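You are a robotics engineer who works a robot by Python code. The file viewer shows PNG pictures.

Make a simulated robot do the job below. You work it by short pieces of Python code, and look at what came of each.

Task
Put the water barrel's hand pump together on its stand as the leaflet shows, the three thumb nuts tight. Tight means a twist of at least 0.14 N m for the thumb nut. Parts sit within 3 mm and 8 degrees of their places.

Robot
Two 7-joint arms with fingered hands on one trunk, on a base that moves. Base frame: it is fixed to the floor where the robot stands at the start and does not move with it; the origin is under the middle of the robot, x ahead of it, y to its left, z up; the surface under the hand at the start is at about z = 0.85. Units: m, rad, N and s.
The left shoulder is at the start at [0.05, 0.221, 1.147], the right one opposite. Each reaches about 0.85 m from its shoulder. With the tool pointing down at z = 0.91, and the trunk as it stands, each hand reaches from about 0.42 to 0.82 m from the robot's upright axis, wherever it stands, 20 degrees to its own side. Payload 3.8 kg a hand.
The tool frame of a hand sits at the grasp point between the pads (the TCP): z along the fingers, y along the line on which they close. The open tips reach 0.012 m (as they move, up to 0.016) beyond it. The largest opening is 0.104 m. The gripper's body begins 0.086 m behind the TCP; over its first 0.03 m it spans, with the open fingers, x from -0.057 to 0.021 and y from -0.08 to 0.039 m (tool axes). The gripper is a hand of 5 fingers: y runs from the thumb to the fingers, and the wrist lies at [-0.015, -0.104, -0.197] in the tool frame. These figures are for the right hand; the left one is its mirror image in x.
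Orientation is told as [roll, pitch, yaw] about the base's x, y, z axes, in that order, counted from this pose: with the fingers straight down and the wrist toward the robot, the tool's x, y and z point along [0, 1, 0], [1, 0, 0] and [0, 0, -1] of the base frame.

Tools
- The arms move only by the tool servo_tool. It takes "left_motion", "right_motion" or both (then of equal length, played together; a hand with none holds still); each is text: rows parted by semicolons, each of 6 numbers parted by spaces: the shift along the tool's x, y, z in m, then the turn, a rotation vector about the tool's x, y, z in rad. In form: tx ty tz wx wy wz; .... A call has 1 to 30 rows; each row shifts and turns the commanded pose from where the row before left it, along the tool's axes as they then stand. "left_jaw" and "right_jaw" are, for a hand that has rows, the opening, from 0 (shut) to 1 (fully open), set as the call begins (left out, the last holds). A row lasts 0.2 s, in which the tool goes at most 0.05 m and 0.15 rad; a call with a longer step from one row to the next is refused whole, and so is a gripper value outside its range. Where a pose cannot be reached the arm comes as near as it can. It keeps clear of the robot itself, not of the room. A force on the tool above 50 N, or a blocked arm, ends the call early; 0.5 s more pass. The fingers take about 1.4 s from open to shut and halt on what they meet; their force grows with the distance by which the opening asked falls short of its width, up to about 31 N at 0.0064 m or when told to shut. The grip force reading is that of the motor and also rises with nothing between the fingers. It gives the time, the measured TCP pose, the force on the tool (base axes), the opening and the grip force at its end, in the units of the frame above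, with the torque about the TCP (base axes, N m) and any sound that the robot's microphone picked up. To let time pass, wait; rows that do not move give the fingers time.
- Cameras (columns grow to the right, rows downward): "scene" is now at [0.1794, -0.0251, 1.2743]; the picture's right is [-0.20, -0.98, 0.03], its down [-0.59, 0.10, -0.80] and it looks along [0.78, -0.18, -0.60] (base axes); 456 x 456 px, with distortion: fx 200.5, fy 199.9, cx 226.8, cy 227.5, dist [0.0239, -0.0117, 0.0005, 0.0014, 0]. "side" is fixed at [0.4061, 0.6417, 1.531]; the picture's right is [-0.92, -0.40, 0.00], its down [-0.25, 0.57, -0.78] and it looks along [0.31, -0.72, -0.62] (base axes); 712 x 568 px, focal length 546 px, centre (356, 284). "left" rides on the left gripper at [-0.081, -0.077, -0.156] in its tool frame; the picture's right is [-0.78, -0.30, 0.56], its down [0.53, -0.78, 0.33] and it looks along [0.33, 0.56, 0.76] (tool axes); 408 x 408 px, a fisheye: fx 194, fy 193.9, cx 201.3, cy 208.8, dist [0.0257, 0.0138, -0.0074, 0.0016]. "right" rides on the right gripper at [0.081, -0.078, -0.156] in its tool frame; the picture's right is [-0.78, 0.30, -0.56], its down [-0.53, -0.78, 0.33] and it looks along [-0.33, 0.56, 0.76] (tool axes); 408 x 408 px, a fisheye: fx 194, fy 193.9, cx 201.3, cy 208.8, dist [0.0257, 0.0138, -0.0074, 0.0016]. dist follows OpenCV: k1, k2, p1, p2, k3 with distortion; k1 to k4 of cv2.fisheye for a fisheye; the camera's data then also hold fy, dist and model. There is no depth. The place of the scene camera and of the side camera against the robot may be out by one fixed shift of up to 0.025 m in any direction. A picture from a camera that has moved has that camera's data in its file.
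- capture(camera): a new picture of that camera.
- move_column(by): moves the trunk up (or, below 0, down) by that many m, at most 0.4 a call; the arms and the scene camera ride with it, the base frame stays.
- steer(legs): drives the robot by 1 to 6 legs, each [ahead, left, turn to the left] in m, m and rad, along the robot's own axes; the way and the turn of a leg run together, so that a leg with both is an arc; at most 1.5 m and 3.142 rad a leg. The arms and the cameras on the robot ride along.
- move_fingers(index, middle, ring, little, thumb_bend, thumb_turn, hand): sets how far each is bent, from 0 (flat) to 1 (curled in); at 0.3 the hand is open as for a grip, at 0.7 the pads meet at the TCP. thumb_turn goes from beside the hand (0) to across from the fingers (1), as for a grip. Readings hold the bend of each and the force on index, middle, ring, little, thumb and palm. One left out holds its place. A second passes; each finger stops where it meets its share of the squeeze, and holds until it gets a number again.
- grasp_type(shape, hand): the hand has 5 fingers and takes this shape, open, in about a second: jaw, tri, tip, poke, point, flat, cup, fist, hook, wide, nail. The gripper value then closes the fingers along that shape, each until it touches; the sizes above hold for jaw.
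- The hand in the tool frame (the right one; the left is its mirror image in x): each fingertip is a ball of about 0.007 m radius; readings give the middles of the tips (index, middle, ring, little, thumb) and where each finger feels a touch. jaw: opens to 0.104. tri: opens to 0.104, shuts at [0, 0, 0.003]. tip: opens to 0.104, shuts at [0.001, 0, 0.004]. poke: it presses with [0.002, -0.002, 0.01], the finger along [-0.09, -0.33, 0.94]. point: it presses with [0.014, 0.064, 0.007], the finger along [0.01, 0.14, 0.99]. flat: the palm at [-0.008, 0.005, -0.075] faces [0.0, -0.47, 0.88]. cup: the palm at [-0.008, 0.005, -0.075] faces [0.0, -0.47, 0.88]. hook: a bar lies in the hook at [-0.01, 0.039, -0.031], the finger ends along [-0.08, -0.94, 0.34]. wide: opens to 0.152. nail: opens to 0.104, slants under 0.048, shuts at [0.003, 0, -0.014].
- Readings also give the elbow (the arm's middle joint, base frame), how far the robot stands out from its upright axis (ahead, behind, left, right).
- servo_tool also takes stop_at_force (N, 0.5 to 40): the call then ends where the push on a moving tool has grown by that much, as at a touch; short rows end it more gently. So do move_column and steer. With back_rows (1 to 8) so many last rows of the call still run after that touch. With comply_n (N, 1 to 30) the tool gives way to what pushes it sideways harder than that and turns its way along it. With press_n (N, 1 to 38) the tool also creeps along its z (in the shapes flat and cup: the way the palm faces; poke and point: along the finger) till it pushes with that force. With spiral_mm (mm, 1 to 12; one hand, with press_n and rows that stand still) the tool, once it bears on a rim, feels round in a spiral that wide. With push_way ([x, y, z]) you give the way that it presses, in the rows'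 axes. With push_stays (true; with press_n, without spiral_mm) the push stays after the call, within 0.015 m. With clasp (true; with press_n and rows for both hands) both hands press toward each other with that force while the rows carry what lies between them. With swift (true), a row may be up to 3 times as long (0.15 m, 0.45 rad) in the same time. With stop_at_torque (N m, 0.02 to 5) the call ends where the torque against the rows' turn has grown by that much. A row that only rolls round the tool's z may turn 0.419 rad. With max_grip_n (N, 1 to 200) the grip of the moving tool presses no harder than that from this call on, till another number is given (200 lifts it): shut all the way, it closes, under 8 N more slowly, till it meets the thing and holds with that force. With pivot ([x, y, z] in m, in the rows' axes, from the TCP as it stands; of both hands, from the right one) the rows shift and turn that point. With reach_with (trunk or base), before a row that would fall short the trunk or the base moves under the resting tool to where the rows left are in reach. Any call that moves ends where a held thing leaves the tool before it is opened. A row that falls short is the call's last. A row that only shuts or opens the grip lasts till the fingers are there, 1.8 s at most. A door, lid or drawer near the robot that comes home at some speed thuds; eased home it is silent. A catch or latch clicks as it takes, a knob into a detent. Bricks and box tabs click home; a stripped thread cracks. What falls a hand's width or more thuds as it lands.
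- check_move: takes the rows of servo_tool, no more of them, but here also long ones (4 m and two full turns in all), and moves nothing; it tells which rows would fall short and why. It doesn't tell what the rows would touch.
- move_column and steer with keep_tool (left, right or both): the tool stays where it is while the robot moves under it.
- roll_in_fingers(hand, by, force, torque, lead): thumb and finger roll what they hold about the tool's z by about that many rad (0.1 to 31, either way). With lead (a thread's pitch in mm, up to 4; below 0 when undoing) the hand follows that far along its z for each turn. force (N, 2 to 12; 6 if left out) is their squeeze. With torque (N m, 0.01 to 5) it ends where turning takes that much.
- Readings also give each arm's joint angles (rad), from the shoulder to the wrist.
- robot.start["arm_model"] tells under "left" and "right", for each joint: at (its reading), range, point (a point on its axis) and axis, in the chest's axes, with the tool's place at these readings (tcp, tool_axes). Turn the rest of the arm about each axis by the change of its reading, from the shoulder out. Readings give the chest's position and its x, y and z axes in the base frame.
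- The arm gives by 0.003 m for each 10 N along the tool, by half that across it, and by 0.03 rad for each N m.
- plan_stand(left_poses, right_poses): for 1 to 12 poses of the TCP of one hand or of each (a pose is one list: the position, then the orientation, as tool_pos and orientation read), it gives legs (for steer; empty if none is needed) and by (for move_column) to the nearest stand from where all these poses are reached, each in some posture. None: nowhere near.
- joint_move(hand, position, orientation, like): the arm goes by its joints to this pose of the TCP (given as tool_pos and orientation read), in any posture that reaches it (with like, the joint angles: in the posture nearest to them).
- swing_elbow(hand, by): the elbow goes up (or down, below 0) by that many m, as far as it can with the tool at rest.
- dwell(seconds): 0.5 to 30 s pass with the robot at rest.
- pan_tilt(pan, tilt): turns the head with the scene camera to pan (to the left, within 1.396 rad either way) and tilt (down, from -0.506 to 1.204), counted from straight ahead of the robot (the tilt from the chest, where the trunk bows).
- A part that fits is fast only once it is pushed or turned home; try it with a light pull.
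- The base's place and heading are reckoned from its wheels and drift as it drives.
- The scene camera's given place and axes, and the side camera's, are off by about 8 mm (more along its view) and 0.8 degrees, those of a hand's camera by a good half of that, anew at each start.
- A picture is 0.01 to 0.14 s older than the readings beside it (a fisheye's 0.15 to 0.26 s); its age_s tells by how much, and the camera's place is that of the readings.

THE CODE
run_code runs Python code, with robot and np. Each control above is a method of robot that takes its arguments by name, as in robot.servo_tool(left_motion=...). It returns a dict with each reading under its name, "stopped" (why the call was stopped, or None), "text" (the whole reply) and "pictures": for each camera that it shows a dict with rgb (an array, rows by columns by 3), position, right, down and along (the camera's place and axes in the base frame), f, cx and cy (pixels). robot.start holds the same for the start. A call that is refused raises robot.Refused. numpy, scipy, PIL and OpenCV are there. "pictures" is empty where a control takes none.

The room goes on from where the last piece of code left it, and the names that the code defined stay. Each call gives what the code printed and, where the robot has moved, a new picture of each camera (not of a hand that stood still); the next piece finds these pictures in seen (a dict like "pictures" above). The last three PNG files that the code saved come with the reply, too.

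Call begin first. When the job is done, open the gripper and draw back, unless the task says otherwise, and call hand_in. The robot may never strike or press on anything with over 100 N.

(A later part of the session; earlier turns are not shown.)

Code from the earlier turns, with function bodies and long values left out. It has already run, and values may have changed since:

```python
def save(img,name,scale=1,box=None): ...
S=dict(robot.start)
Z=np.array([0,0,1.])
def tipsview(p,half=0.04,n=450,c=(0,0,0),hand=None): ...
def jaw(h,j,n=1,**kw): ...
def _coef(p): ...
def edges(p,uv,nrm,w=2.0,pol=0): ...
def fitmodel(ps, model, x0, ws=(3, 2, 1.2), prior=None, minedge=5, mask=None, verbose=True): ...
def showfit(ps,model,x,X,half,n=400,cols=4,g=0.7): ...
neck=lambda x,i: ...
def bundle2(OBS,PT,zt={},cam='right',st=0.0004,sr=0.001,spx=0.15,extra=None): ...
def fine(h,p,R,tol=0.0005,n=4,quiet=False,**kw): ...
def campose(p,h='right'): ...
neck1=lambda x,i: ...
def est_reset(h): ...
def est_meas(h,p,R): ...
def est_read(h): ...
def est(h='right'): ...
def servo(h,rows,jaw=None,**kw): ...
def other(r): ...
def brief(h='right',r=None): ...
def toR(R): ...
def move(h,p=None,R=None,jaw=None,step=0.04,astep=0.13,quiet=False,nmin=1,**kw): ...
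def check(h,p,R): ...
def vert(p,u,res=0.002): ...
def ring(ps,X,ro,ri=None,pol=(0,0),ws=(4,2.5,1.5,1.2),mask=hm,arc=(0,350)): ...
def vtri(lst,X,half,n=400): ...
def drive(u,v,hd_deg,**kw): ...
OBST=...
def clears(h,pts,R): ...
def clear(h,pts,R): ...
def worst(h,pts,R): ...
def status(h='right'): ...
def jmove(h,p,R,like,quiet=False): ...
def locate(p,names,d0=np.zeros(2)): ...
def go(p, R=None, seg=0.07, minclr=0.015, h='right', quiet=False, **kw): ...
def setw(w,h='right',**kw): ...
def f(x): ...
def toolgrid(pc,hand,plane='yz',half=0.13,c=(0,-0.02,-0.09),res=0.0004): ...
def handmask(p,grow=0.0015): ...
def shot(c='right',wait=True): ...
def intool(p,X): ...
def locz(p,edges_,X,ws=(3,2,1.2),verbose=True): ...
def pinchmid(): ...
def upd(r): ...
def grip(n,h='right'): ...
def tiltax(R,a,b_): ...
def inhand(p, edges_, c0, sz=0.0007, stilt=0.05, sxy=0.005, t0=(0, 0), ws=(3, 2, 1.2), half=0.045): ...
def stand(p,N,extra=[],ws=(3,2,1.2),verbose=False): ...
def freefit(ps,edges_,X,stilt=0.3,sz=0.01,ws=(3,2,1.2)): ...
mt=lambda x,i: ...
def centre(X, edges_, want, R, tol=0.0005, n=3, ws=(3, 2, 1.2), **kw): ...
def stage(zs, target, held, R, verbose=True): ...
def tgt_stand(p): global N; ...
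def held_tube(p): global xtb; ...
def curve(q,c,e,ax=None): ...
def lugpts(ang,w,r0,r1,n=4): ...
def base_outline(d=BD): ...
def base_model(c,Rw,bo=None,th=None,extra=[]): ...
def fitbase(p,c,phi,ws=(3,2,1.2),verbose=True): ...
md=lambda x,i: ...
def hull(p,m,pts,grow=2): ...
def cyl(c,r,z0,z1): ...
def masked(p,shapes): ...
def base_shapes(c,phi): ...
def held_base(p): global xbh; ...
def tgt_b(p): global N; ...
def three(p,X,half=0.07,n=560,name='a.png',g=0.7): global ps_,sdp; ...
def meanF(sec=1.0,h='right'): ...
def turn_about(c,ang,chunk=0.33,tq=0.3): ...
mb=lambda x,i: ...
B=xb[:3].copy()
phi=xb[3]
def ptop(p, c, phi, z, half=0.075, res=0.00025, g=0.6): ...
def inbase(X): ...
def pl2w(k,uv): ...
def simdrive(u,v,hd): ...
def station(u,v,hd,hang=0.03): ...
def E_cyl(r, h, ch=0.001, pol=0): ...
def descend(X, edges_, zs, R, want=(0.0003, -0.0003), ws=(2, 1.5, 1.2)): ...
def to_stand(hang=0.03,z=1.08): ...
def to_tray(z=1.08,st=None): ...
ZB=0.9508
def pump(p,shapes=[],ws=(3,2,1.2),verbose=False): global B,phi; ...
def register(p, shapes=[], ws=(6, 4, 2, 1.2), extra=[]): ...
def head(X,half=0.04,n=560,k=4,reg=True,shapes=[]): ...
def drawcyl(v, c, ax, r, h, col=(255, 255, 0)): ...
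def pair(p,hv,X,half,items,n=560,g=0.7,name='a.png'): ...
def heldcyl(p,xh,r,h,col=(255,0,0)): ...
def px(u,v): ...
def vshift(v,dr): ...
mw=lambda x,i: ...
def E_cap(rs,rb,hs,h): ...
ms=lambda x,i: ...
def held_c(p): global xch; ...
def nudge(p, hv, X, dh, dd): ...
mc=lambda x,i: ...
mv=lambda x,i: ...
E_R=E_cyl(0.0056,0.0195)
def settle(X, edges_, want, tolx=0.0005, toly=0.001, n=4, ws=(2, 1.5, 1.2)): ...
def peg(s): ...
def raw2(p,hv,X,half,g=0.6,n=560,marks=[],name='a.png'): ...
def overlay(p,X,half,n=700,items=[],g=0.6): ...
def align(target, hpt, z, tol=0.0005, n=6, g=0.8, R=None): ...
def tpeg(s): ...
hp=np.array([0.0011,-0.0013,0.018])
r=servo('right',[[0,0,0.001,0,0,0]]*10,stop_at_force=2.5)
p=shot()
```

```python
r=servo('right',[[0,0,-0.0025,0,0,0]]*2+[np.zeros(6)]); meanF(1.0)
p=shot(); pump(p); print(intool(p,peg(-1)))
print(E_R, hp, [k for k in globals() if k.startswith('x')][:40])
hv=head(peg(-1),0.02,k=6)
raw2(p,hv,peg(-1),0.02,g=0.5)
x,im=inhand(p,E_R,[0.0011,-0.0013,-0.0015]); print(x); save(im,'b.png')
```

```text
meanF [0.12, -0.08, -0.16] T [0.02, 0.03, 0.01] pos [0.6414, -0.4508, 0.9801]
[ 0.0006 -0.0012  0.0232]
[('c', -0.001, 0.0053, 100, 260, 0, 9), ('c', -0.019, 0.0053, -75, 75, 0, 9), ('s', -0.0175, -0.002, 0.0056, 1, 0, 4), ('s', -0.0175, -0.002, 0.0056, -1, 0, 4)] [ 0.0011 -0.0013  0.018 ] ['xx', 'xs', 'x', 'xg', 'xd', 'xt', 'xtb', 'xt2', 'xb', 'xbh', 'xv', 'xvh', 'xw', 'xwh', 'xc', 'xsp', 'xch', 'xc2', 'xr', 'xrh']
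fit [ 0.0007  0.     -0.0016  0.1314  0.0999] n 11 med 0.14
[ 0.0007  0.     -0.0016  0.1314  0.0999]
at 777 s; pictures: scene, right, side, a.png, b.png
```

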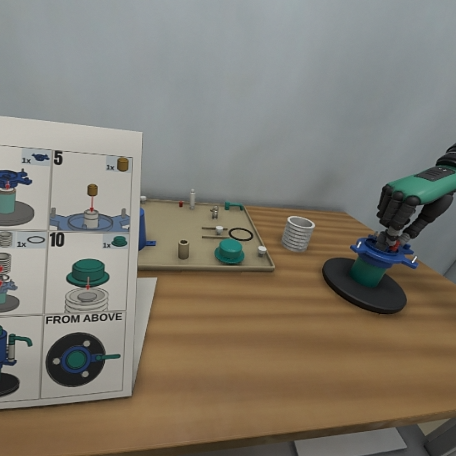

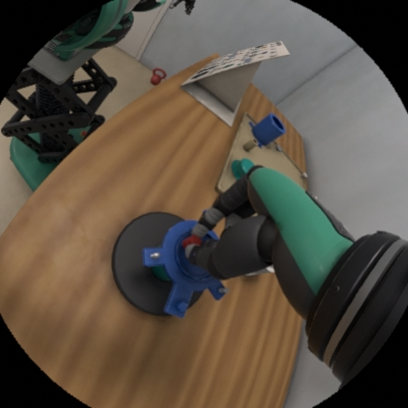

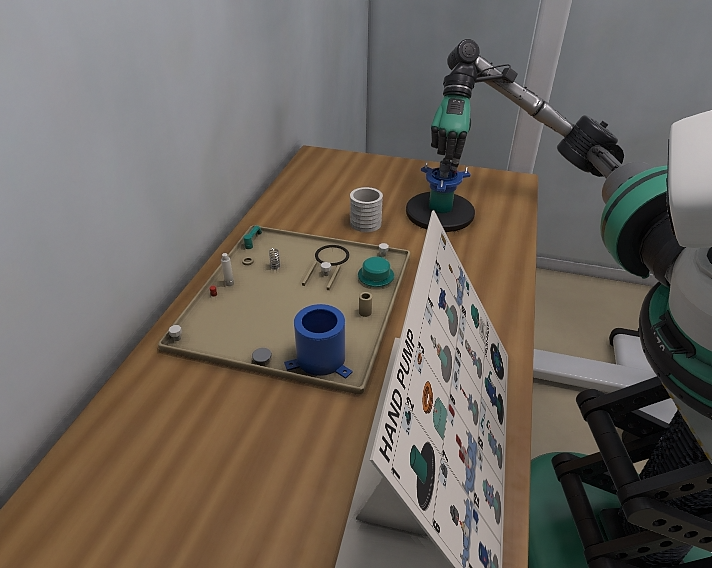

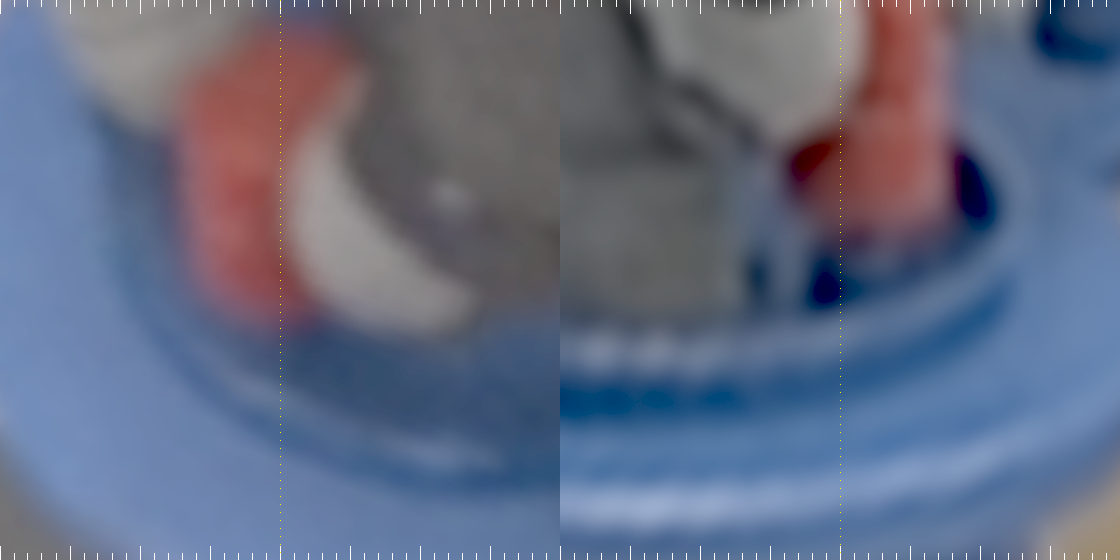

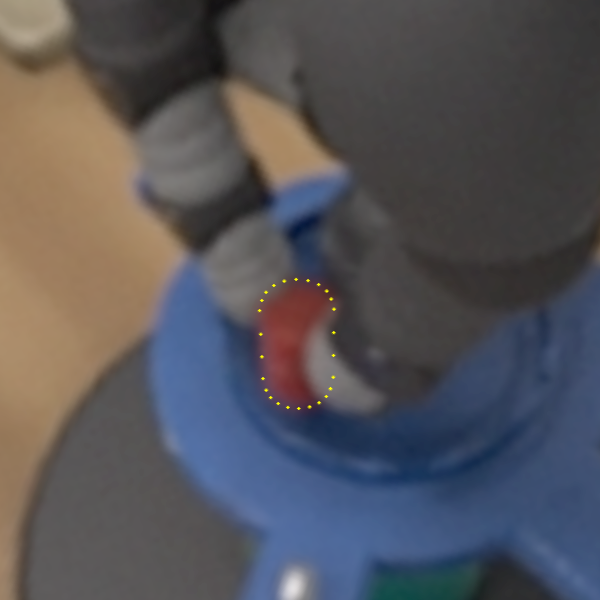

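```python
hp=np.array([0.0026,-0.0021,0.018])
p,e=align(tpeg(-1),hp,0.979,tol=0.0004)
hv=head(peg(-1),0.02,k=6)
raw2(p,hv,peg(-1),0.02,g=0.5)
print(intool(p,peg(-1)))
```

```text
align z 0.9805 tool err mm [-2.2  1.2]
  align z 0.9793 tool err mm [ 1.  -0.5]
  align z 0.9792 tool err mm [-1.2  0.9]
  align z 0.9790 tool err mm [0.5 0.7]
  align z 0.9791 tool err mm [ 0.2 -1.3]
  align z 0.9788 tool err mm [0.4 0. ]
  align z 0.9792 tool err mm [-0.3  1.1]
[ 0.0023 -0.001   0.0219]
at 796 s; pictures: scene, side, a.png
```

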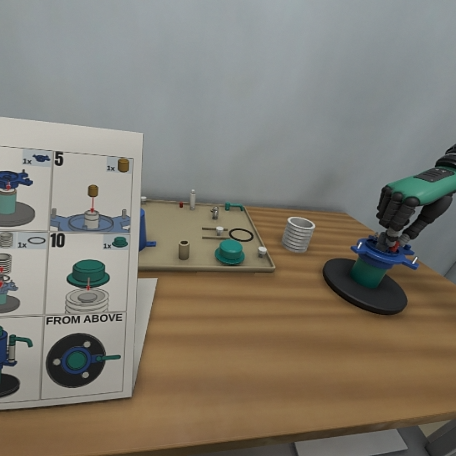

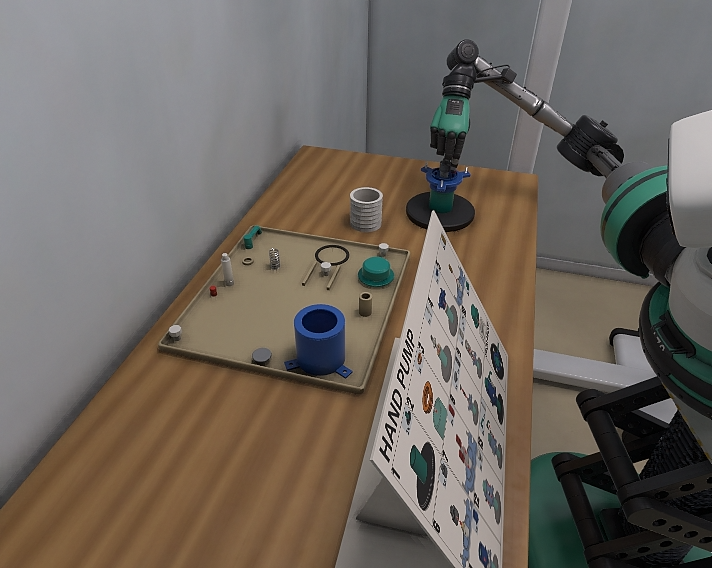

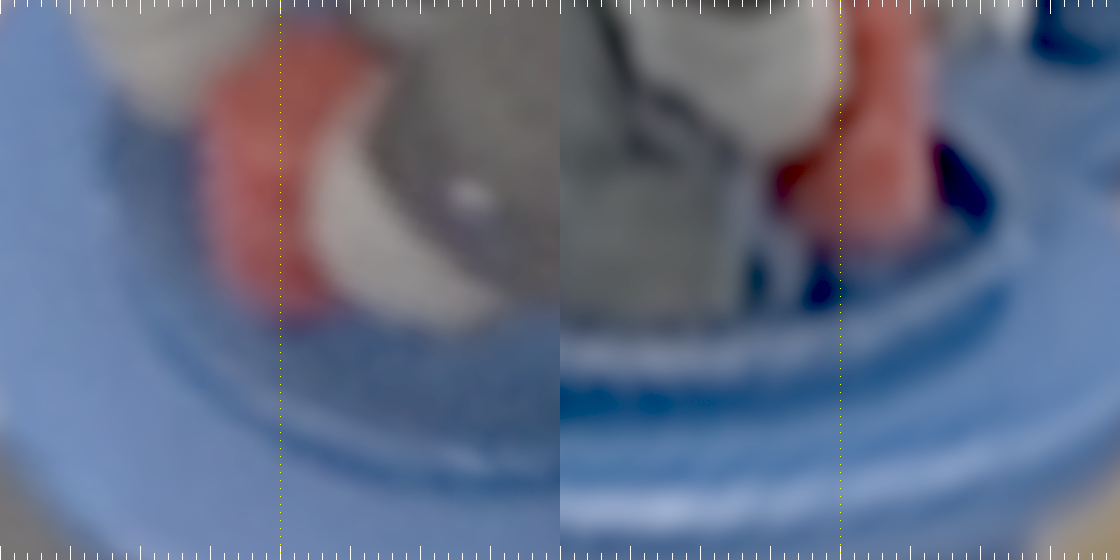

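```python
grip(7)
hp=np.array([0.0024,-0.0025,0.018])
p=shot(); pump(p); e=intool(p,peg(-1))-hp; print(e)
r=servo('right',[[e[0]*0.8,e[1]*0.8,-0.002,0,0,0],[0,0,0.001,0,0,0],[0,0,0.001,0,0,0]],stop_at_force=2)
p=shot(); pump(p); e=intool(p,peg(-1))-hp; print(e)
r=servo('right',[[0,0,0.001,0,0,0]]*12,stop_at_force=3); brief(); print(r['stopped'], r.get('heard')); meanF(1.0)
p=shot(); pump(p); print(intool(p,peg(-1)))
hv=head(peg(-1),0.02,k=4)
raw2(p,hv,peg(-1),0.02,g=0.5)
```

```text
grip w 0.0056 [7.2, 0.1, 0.1, 0.0, 7.2, 0.1] F [-0.2, 0.4, 0.2] touch [[0.0011, 0.0056, 0.0044], None, None, None, [0.0008, -0.0072, 0.0031]] tips [[0.0011, 0.0106, 0.0039], [-0.0087, -0.0025, -0.0575], [0.0012, -0.0123, 0.0028]]
[-0.0001  0.0015  0.0039]
[-0.0016  0.001   0.0037]
   >> stopped in row 7 (right hand): the force on the tool changed by as much as was asked; the commanded pose now lies on the row's line, as far along as the tool got
right t=801 pos [ 0.6419 -0.4495  0.9757] ori [ 0.002 -0.004  1.747] F [-0.2, 0.2, 1.7] T [-0.04, -0.01, -0.01] w 0.0051 grip 7.0 ff [7.2, 0.0, 0.0, 0.0, 7.7, 0.0]
stopped in row 7 (right hand): the force on the tool changed by as much as was asked; the commanded pose now lies on the row's line, as far along as the tool got None
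meanF [0.12, -0.35, 1.31] T [-0.03, -0.01, 0.02] pos [0.6419, -0.4495, 0.9757]
[ 0.0018 -0.0016  0.0182]
at 809 s; pictures: scene, right, side, a.png
```

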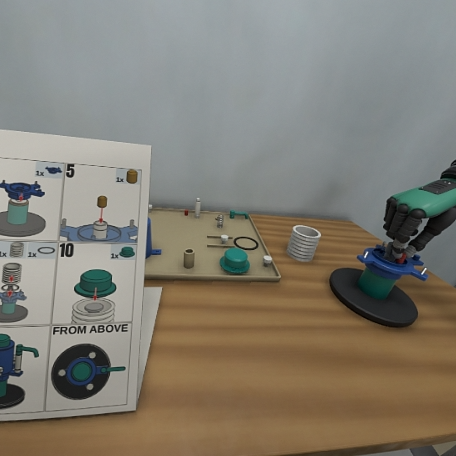

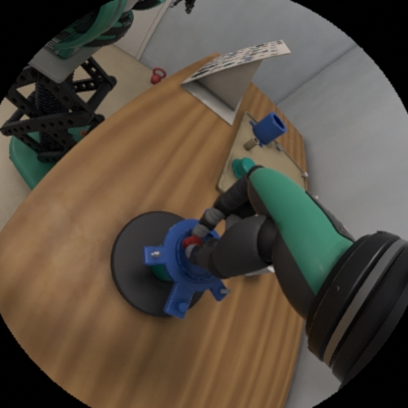

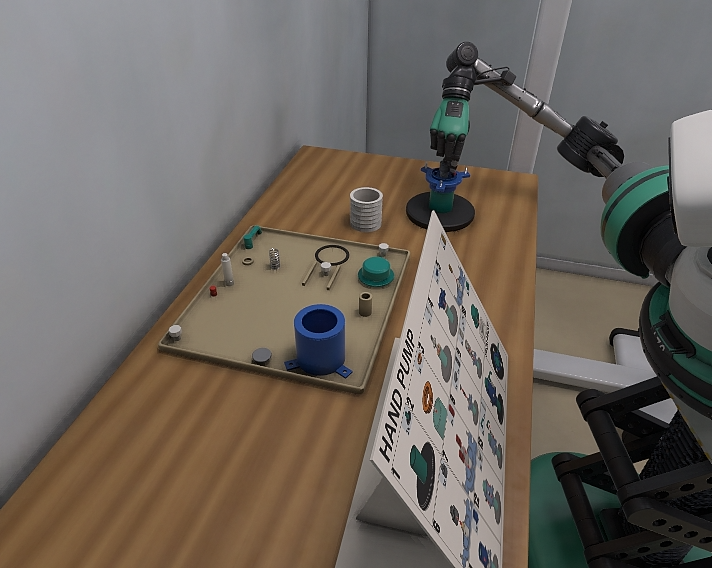

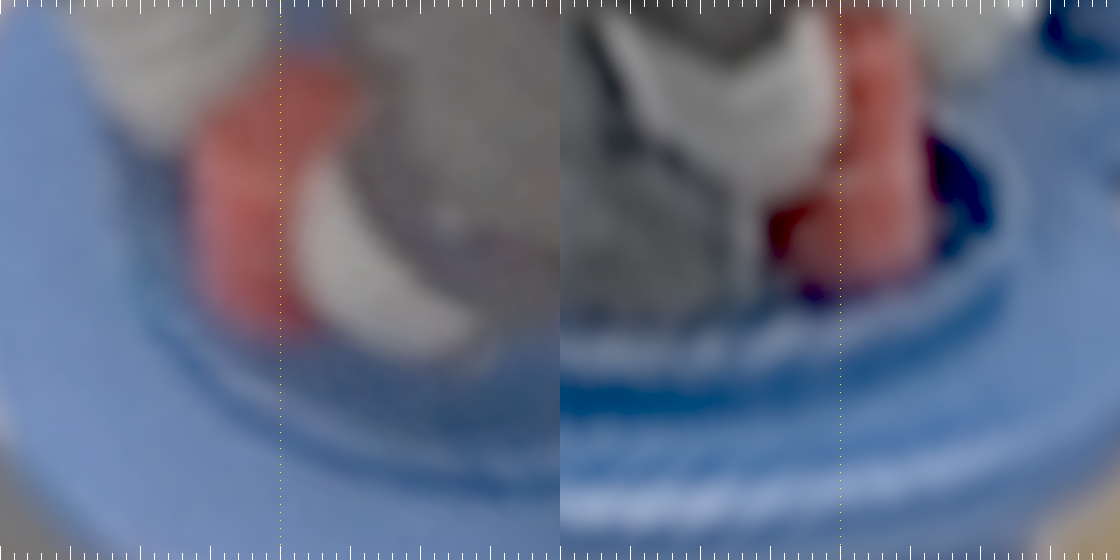

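```python
r=servo('right',[np.zeros(6)]*2,press_n=4,spiral_mm=2); print(r['text'][:1500] if False else [l for l in r['text'].split('\n') if not l.startswith('left')][:30]); brief(); meanF(1.0)
p=shot(); pump(p); print(intool(p,peg(-1)))
hv=head(peg(-1),0.02,k=4)
raw2(p,hv,peg(-1),0.02,g=0.5)
```

```text
>> the right tool went since the first touch: [0.0003, 0.0001, -0.0036]
['time_s: 825.5', 'right_tool_pos: [0.6428, -0.449, 0.9712]', 'right_orientation: [0.003, -0.006, 1.747]', 'right_force: [-0.4, -0.5, 4.3]', 'right_mean force: [0.1, -0.15, 3.08]', 'right_torque: [0.02, 0.03, -0.04]', 'right_width: 0.0061', 'right_finger_force: 6.6', 'right_shape: tip', 'right_bend: [0.67, 1.0, 1.0, 1.0, 0.66, 1.0]', 'right_finger forces: [7.4, 0.1, 0.0, 0.1, 8.3, 0.0]', 'right_fingertips: [[0.0008, 0.0093, 0.004], [-0.009, -0.0025, -0.0593], [-0.0255, -0.0036, -0.0658], [-0.0375, -0.0058, -0.0711], [0.0004, -0.0115, 0.0029]]', 'right_touch: [[0.0011, 0.005, 0.004], -, -, -, [-0.0001, -0.0072, 0.0033]]', 'right_joint angles: [-0.115, 1.522, 0.929, 1.41, 2.138, -1.934, -1.229]', 'right_elbow: [0.3878, -0.5855, 1.0182]', "right joints allow a turn about the tool's z of: [2.443, -1.396]", 'the right tool went since the first touch: [0.0003, 0.0001, -0.0036]', 'trunk travel left (down, up): [-0.112, 0.344]', 'robot x, y, heading: [0.0595, -0.1698, 0.444]', 'stands out: [0.472, 0.369, 0.68, 0.659]', 'chest position: [0.1115, -0.1441, 1.0269]', 'chest axes: [[0.8609, 0.4083, -0.3035], [-0.4286, 0.9035, -0.0003], [0.274, 0.1304, 0.9528]]', 'head pan, tilt: [-0.415, 0.161]']
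right t=826 pos [ 0.6428 -0.449   0.9712] ori [ 0.003 -0.006  1.747] F [-0.4, -0.5, 4.3] T [0.02, 0.03, -0.04] w 0.0061 grip 6.6 ff [7.4, 0.1, 0.0, 0.1, 8.3, 0.0]
meanF [-0.32, -0.21, 4.44] T [0.0, 0.0, 0.01] pos [0.6428, -0.4489, 0.9713]
[ 0.0025 -0.0028  0.0145]
at 833 s; pictures: scene, right, side, a.png
```

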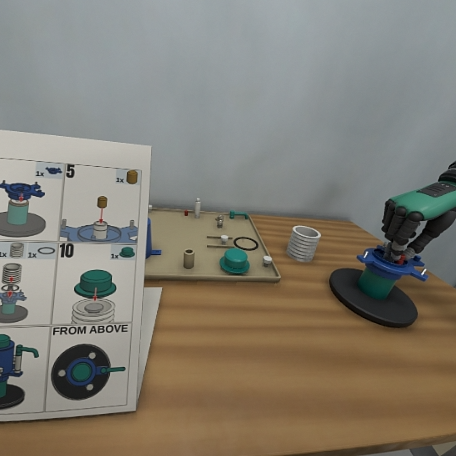

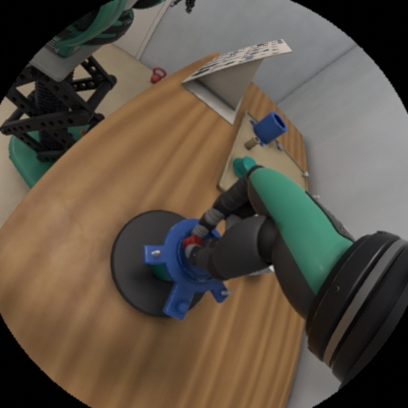

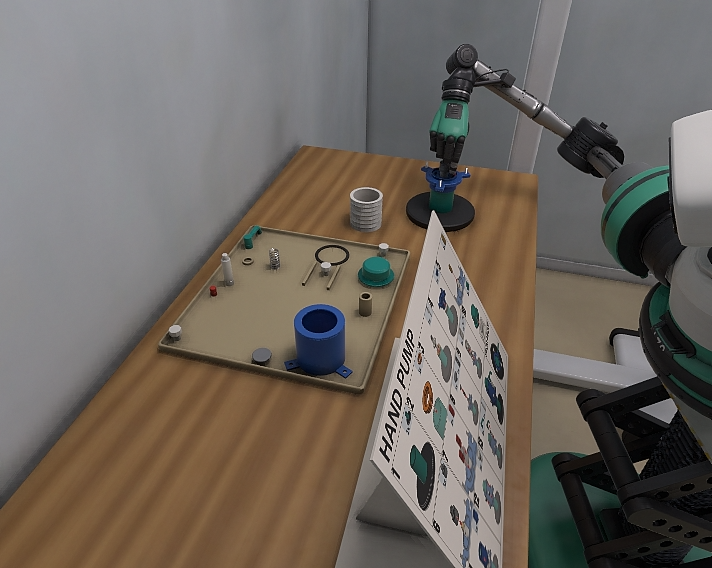

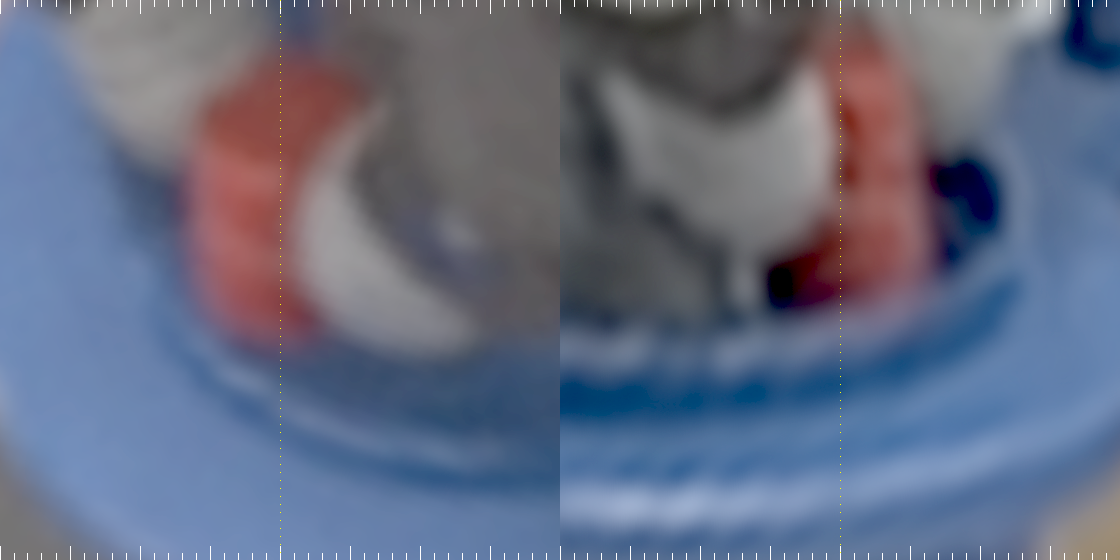

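```python
r=servo('right',[[0,0,-0.001,0,0,0]]*4,stop_at_force=8); meanF(1.0)
p1=shot(); pump(p1); print(intool(p1,peg(-1)))
r=servo('right',[[0,0,-0.001,0,0,0]]*4,stop_at_force=3); meanF(1.0)
p=shot(); pump(p); print(intool(p,peg(-1)))
hv=head(peg(-1),0.025,k=4)
raw2(p,hv,peg(-1),0.025,g=0.5)
x,im=inhand(p,E_R,[0.0011,-0.0013,-0.004],sz=0.002); print(x); save(im,'b.png')
import glob,os
print(sorted(glob.glob('*.png')), os.getcwd())
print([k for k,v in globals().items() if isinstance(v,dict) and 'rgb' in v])
```

```text
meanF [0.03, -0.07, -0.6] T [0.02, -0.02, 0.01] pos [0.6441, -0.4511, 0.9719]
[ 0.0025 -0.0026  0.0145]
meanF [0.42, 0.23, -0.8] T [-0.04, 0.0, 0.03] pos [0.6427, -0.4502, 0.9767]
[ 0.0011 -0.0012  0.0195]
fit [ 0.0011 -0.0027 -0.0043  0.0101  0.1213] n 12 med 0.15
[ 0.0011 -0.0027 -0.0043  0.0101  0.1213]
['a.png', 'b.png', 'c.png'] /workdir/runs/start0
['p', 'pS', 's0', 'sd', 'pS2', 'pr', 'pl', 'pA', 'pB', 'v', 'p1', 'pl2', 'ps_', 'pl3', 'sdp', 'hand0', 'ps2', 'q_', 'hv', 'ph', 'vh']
at 844 s; pictures: scene, right, side, a.png, b.png
```

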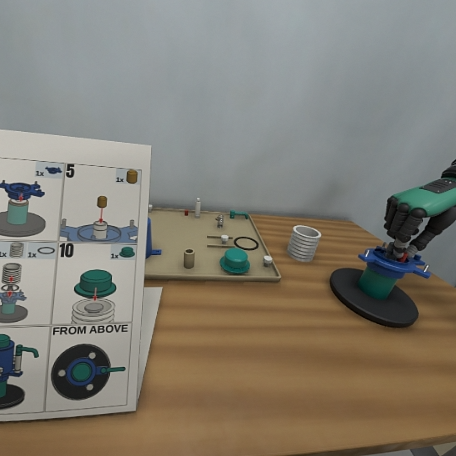

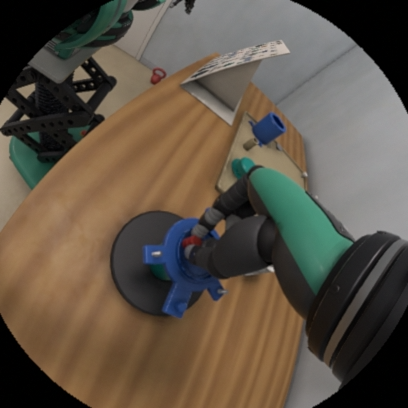

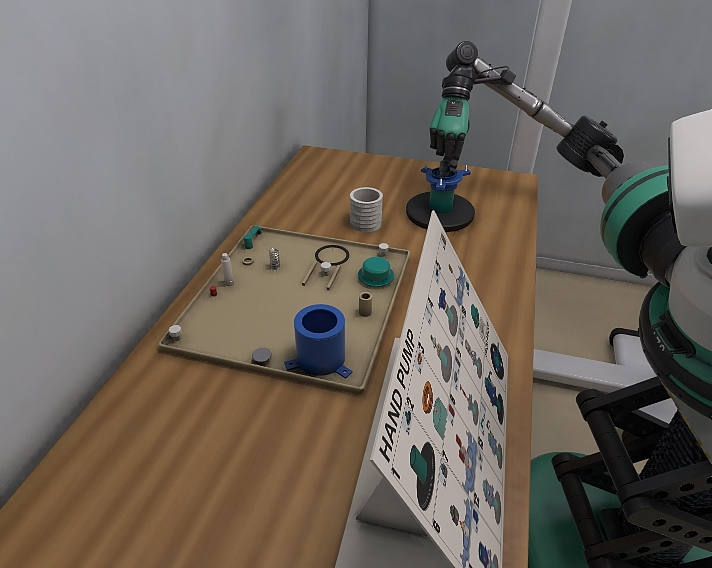

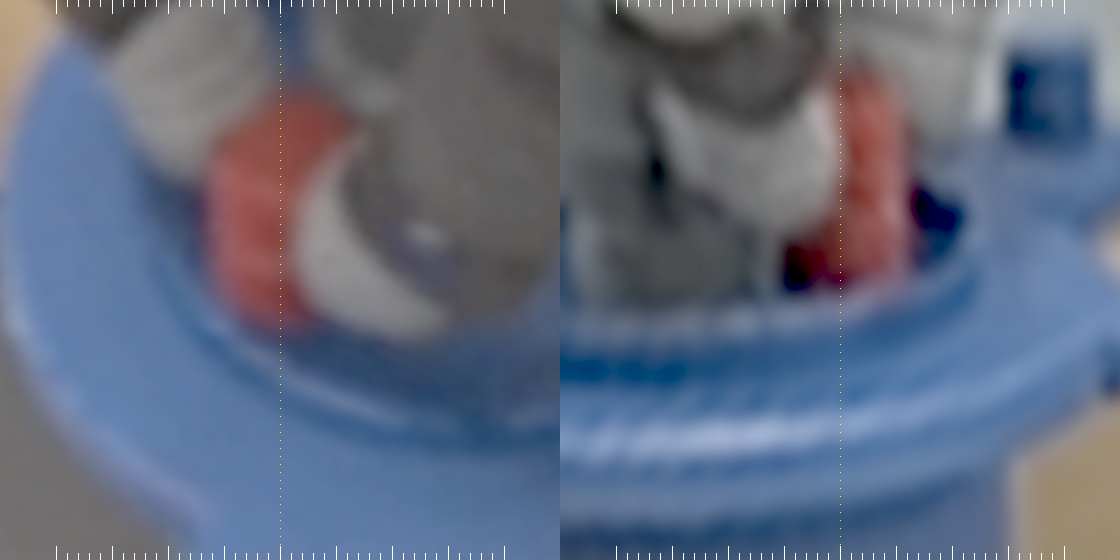

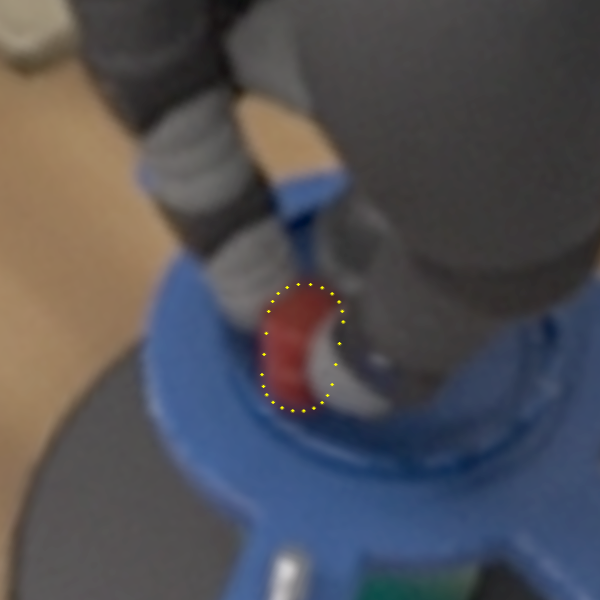

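```python
r=servo('right',[[0,0,0.001,0,0,0]]*9,stop_at_force=4); brief(); print(r.get('heard')); meanF(1.0)
p=shot(); pump(p); print(intool(p,peg(-1)),B,np.degrees(phi))
r=servo('right',[np.zeros(6)]*5,press_n=7); brief(); print(r.get('heard')); meanF(1.0)
p=shot(); pump(p); print(intool(p,peg(-1)),B,np.degrees(phi))
hv=head(peg(-1),0.04,k=4)
raw2(p,hv,peg(-1),0.04,g=0.5)
x,im=inhand(p,E_R,[0.0011,-0.0013,-0.002],sz=0.002); print(x); save(im,'b.png')
```

```text
>> stopped in row 9 (right hand): the force on the tool changed by as much as was asked; the commanded pose now lies on the row's line, as far along as the tool got
right t=847 pos [ 0.6427 -0.4485  0.9718] ori [ 0.004 -0.002  1.747] F [0.5, 0.7, 2.7] T [-0.02, 0.02, 0.01] w 0.0063 grip 7.4 ff [7.6, 0.1, 0.1, 0.0, 8.2, 0.1]
None
meanF [0.06, -0.24, 2.16] T [-0.03, 0.01, -0.01] pos [0.6427, -0.4485, 0.9718]
[ 0.0023 -0.0024  0.0152] [ 0.6601 -0.4486  0.9508] 278.51577016690413
right t=849 pos [ 0.6433 -0.4483  0.9716] ori [ 0.002 -0.002  1.747] F [0.7, -0.3, 6.7] T [-0.05, -0.03, -0.01] w 0.0063 grip 6.4 ff [7.6, 0.0, 0.0, 0.1, 8.9, 0.0]
None
meanF [0.59, -1.28, 6.53] T [0.0, 0.01, -0.02] pos [0.6432, -0.4484, 0.9717]
[ 0.0019 -0.002   0.0143] [ 0.6601 -0.4485  0.9508] 277.7297751836104
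fit [ 0.0008 -0.0009 -0.0025  0.0079  0.0563] n 9 med 0.11
[ 0.0008 -0.0009 -0.0025  0.0079  0.0563]
at 857 s; pictures: scene, right, side, a.png, b.png
```

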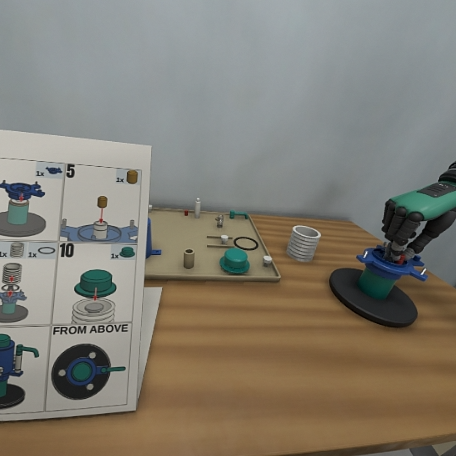

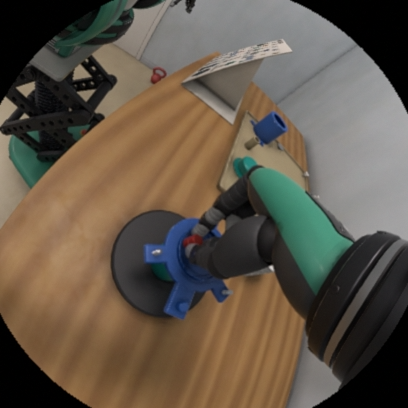

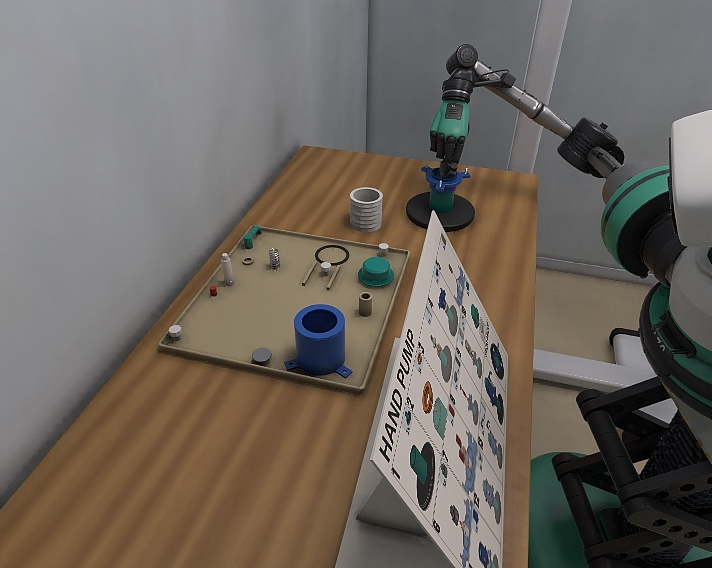

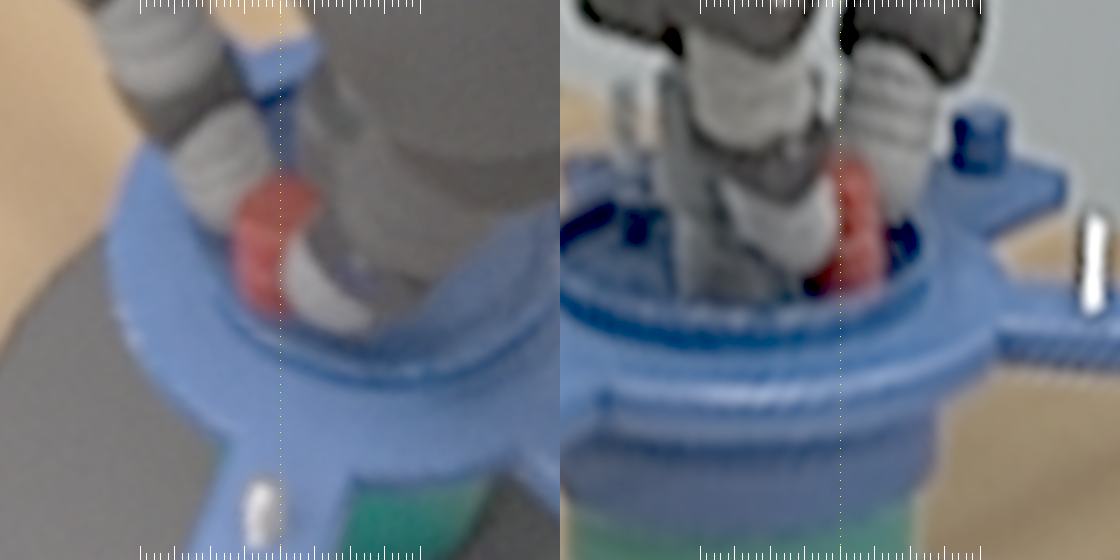

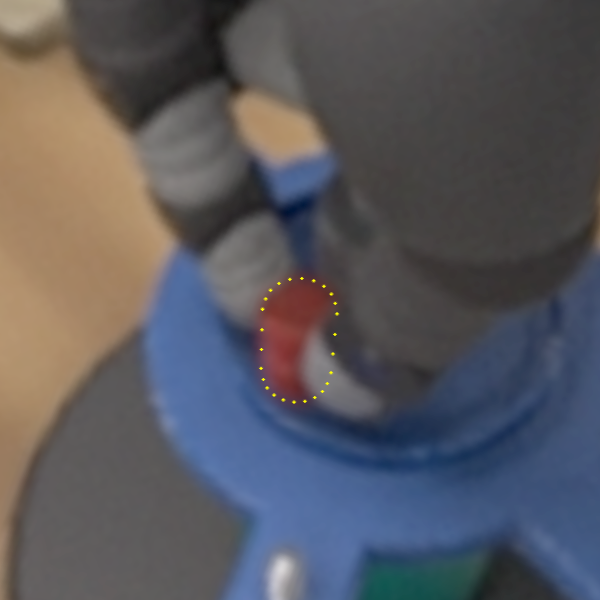

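```python
r=servo('right',[[0,0,-0.0007,0,0,0]]*2); meanF(0.5)
setw(0.016); brief()
p0,R=est(); r=move('right',p0+[0,0,0.03],R,step=0.006,stop_at_force=2)
go(np.r_[peg(-1)[:2]+[0.0,0.03],1.02],R)
p=shot(); pump(p); print(B,np.degrees(phi))
hv=head(np.r_[B[:2],ZB+0.012],0.04,k=6)
it=[(np.r_[peg(-1)[:2],ZB+0.0195],Z,0.0056,0.0195,(255,255,0))]
pair(p,hv,np.r_[B[:2],ZB+0.012],0.04,it,name='a.png',g=0.6)
raw2(p,hv,np.r_[B[:2],ZB+0.012],0.04,g=0.6,name='b.png')
```

```text
meanF [-0.02, -0.3, 2.85] T [-0.01, 0.02, 0.01] pos [0.6435, -0.4486, 0.9714]
right t=860 pos [ 0.6425 -0.449   0.9721] ori [ 0.002 -0.003  1.748] F [0.6, 0.0, 0.7] T [0.01, 0.03, 0.07] w 0.0140 grip 0.0 ff [0.0, 0.1, 0.1, 0.0, 0.1, 0.1]
right t=861 pos [ 0.6431 -0.4495  1.0009] ori [ 0.002 -0.005  1.749] F [-0.1, 0.2, -1.6] T [-0.02, 0.03, 0.02] w 0.0140 grip 0.1 ff [0.0, 0.0, 0.1, 0.0, 0.0, 0.0]
at [ 0.6414 -0.4203  1.02  ] [ 0.003 -0.002  1.747] clr ('core', 16, 0.132) q [-0.082, 1.642, 0.923, 1.389, 2.234, -1.925, -1.138]
[ 0.6606 -0.4497  0.9508] 277.5638066866123
at 872 s; pictures: scene, right, side, a.png, b.png
```

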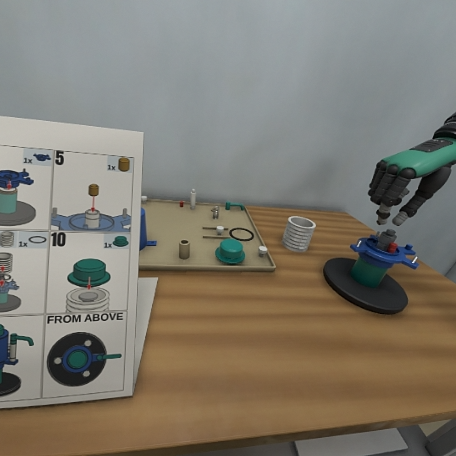

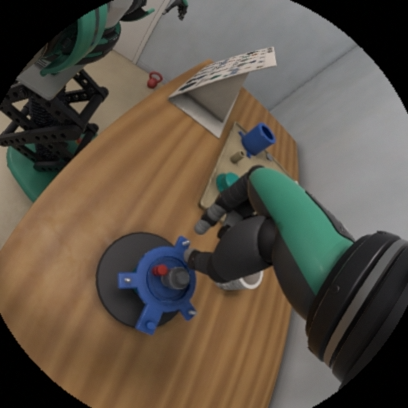

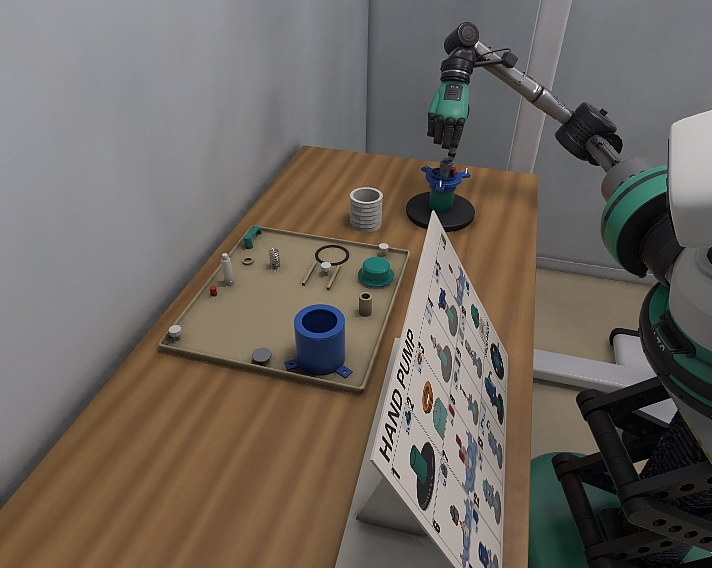

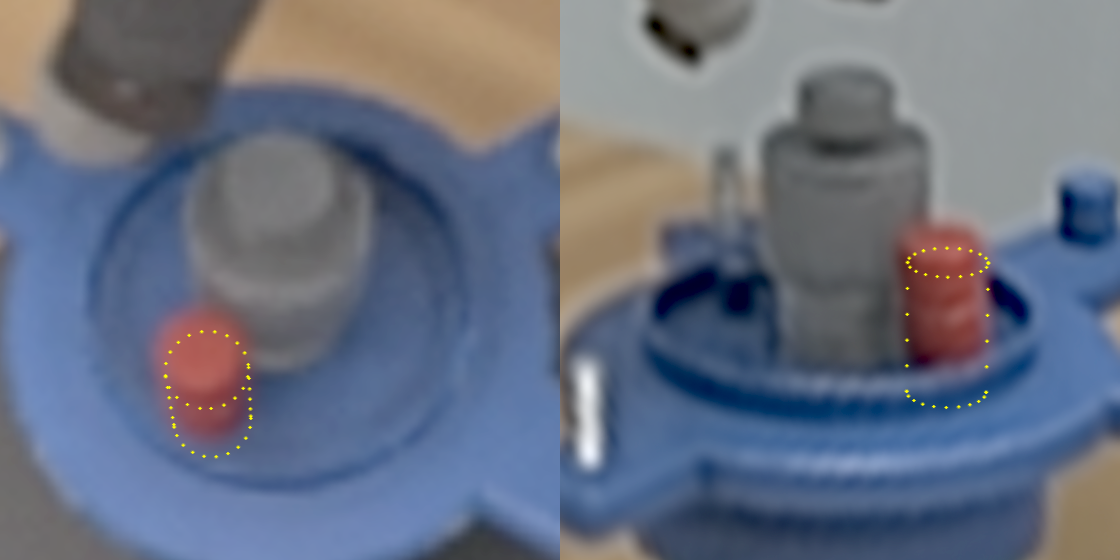

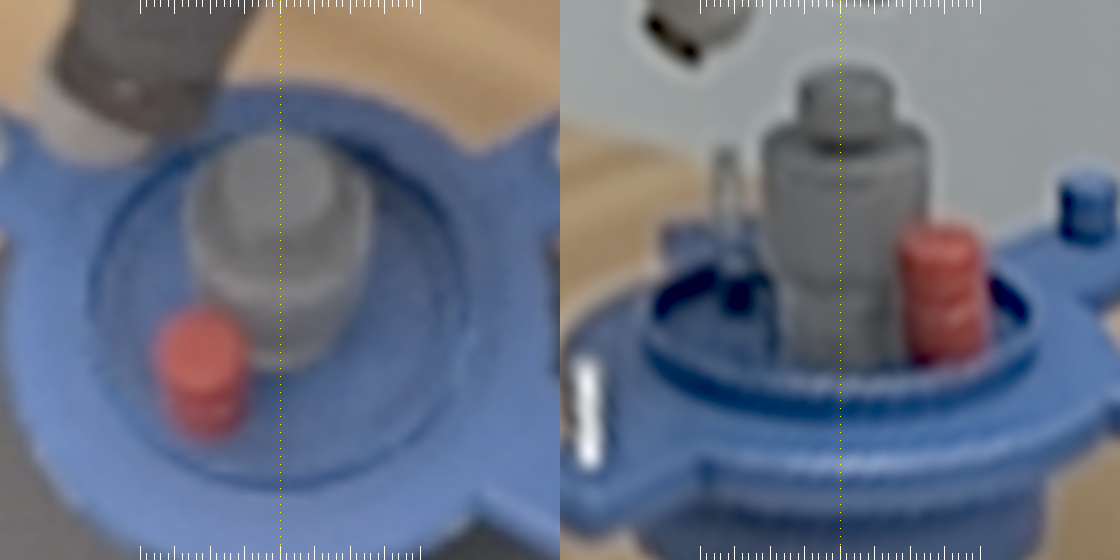

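```python
upd(robot.grasp_type(shape='poke',hand='right')); print(S['right_fingertips'],S['right_bend'])
R=toR(1.747)
ft=np.array(S['right_fingertips'][0])
hpk=np.array([ft[0]-0.0008,ft[1],0.01])
go(np.r_[(peg(-1)-R@hpk)[:2],0.998],R)
p,e=align(tpeg(-1),hpk,0.992,tol=0.0008,n=3)
hv=head(peg(-1)+[0,0,0.015],0.03,k=3)
raw2(p,hv,peg(-1)+[0,0,0.015],0.03,g=0.6)
print(S['right_fingertips'])
```

```text
[[0.0015, 0.0032, 0.0034], [-0.0092, -0.0037, -0.0437], [-0.0253, -0.0068, -0.0528], [-0.038, -0.0088, -0.0566], [0.0107, 0.0009, -0.038]] [0.7, 0.91, 0.93, 0.92, 1.0, 0.93]
at [ 0.6415 -0.455   0.9977] [0.002 0.001 1.748] clr ('table', 6, 0.118) q [-0.063, 1.566, 0.922, 1.368, 2.155, -1.981, -1.208]
  align z 0.9975 tool err mm [-2.6 -0.2]
  align z 0.9904 tool err mm [0.8 1.6]
  align z 0.9920 tool err mm [ 0.6 -0.2]
[[0.0026, -0.0004, 0.0037], [-0.0094, -0.0046, -0.0475], [-0.0248, -0.0066, -0.0553], [-0.0369, -0.0089, -0.0613], [0.0068, -0.0034, -0.0406]]
at 882 s; pictures: scene, right, side, a.png
```

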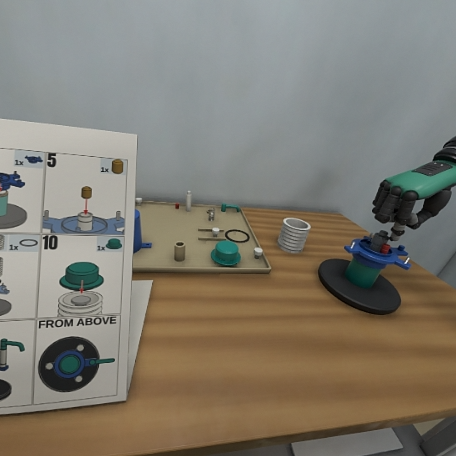

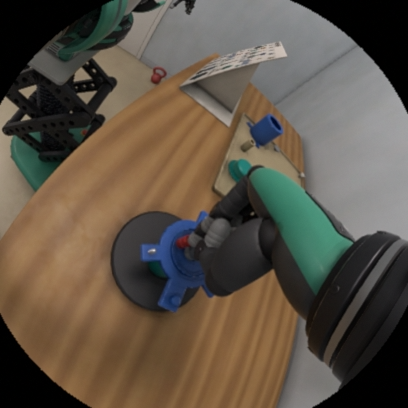

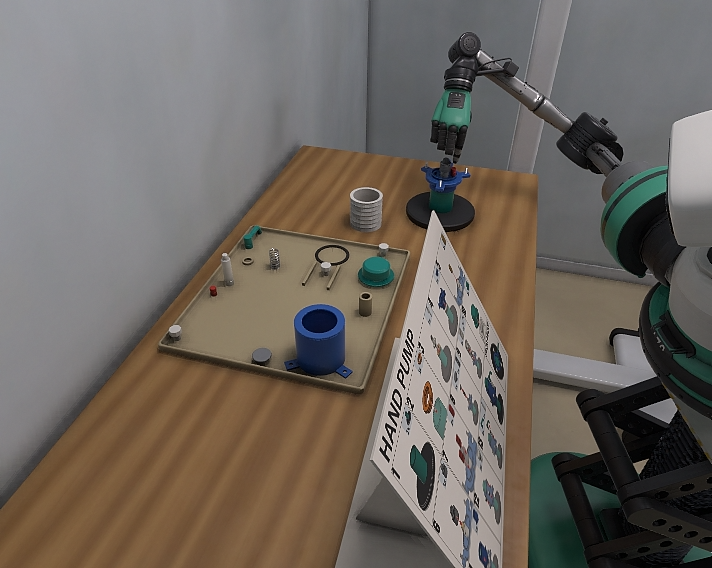

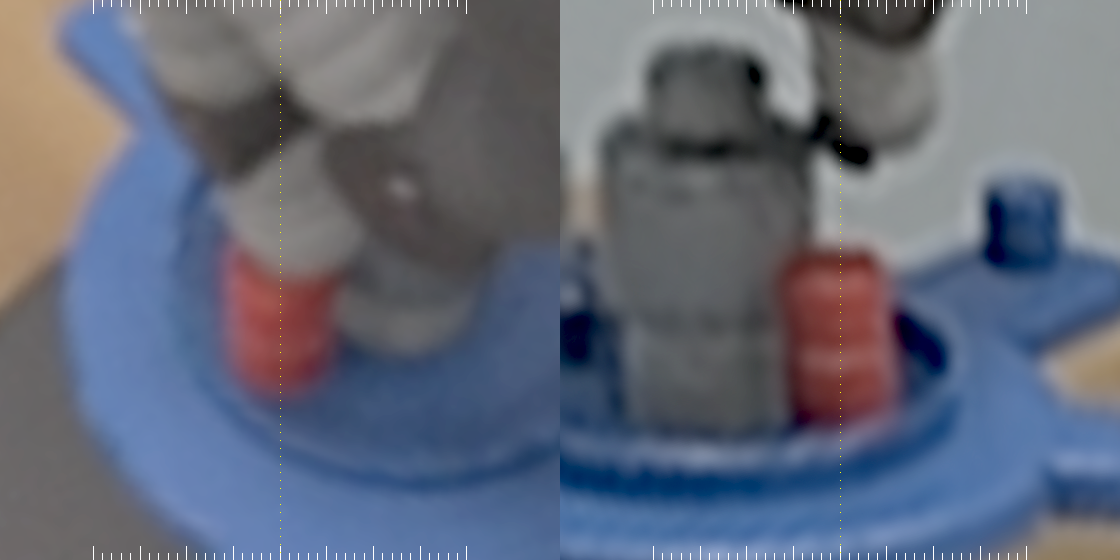

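```python
hpk=np.array([0.002,-0.0006,0.01])
p,e=align(tpeg(-1),hpk,0.990,tol=0.0008,n=3)
r=servo('right',[[0,0,0.001,0,0,0]]*10,stop_at_force=2); brief(); print(r.get('heard'),S.get('right_touch')); meanF(0.6)
for F in (6,10,14):
    r=servo('right',[np.zeros(6)]*6,press_n=F,push_way=[0,0,1]); print(F,'heard',r.get('heard'),S['right_fingertips'][0],S.get('right_touch')); meanF(0.6)
    p=shot(); pump(p); print(intool(p,peg(-1)))
    if r.get('heard'): break
hv=head(peg(-1)+[0,0,0.015],0.03,k=3)
raw2(p,hv,peg(-1)+[0,0,0.015],0.03,g=0.6)
```

```text
align z 0.9920 tool err mm [-0.7  3.6]
  align z 0.9900 tool err mm [0.7 1.9]
  align z 0.9902 tool err mm [ 0.7 -1.3]
  align z 0.9901 tool err mm [-0.4 -0.1]
   >> stopped in row 10 (right hand): the force on the tool changed by as much as was asked; the commanded pose now lies on the row's line, as far along as the tool got
right t=890 pos [ 0.6404 -0.4505  0.9832] ori [-0.005  0.004  1.75 ] F [-1.3, 0.2, 2.1] T [0.01, 0.02, -0.03] w 0.0000 grip 0.0 ff [1.8, 0.0, 0.0, 0.0, 0.1, 0.0]
None [[0.0052, 0.0025, 0.0106], None, None, None, None]
meanF [-0.72, -0.26, 1.81] T [-0.03, 0.02, 0.04] pos [0.6406, -0.4505, 0.9831]
6 heard None [0.0018, 0.0, 0.003] [[0.004, 0.0031, 0.0102], None, None, None, None]
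meanF [-1.45, 0.51, 4.47] T [0.02, 0.03, 0.01] pos [0.6401, -0.4503, 0.9803]
[ 0.0002 -0.0009  0.0229]
   >> heard: snap
10 heard snap [0.0028, -0.0031, 0.002] [[0.0032, -0.001, 0.011], None, None, None, None]
meanF [-2.05, -4.91, 13.34] T [-0.06, 0.07, 0.01] pos [0.6407, -0.4509, 0.9785]
[-0.0007 -0.0004  0.0207]
at 902 s; pictures: scene, right, side, a.png
```

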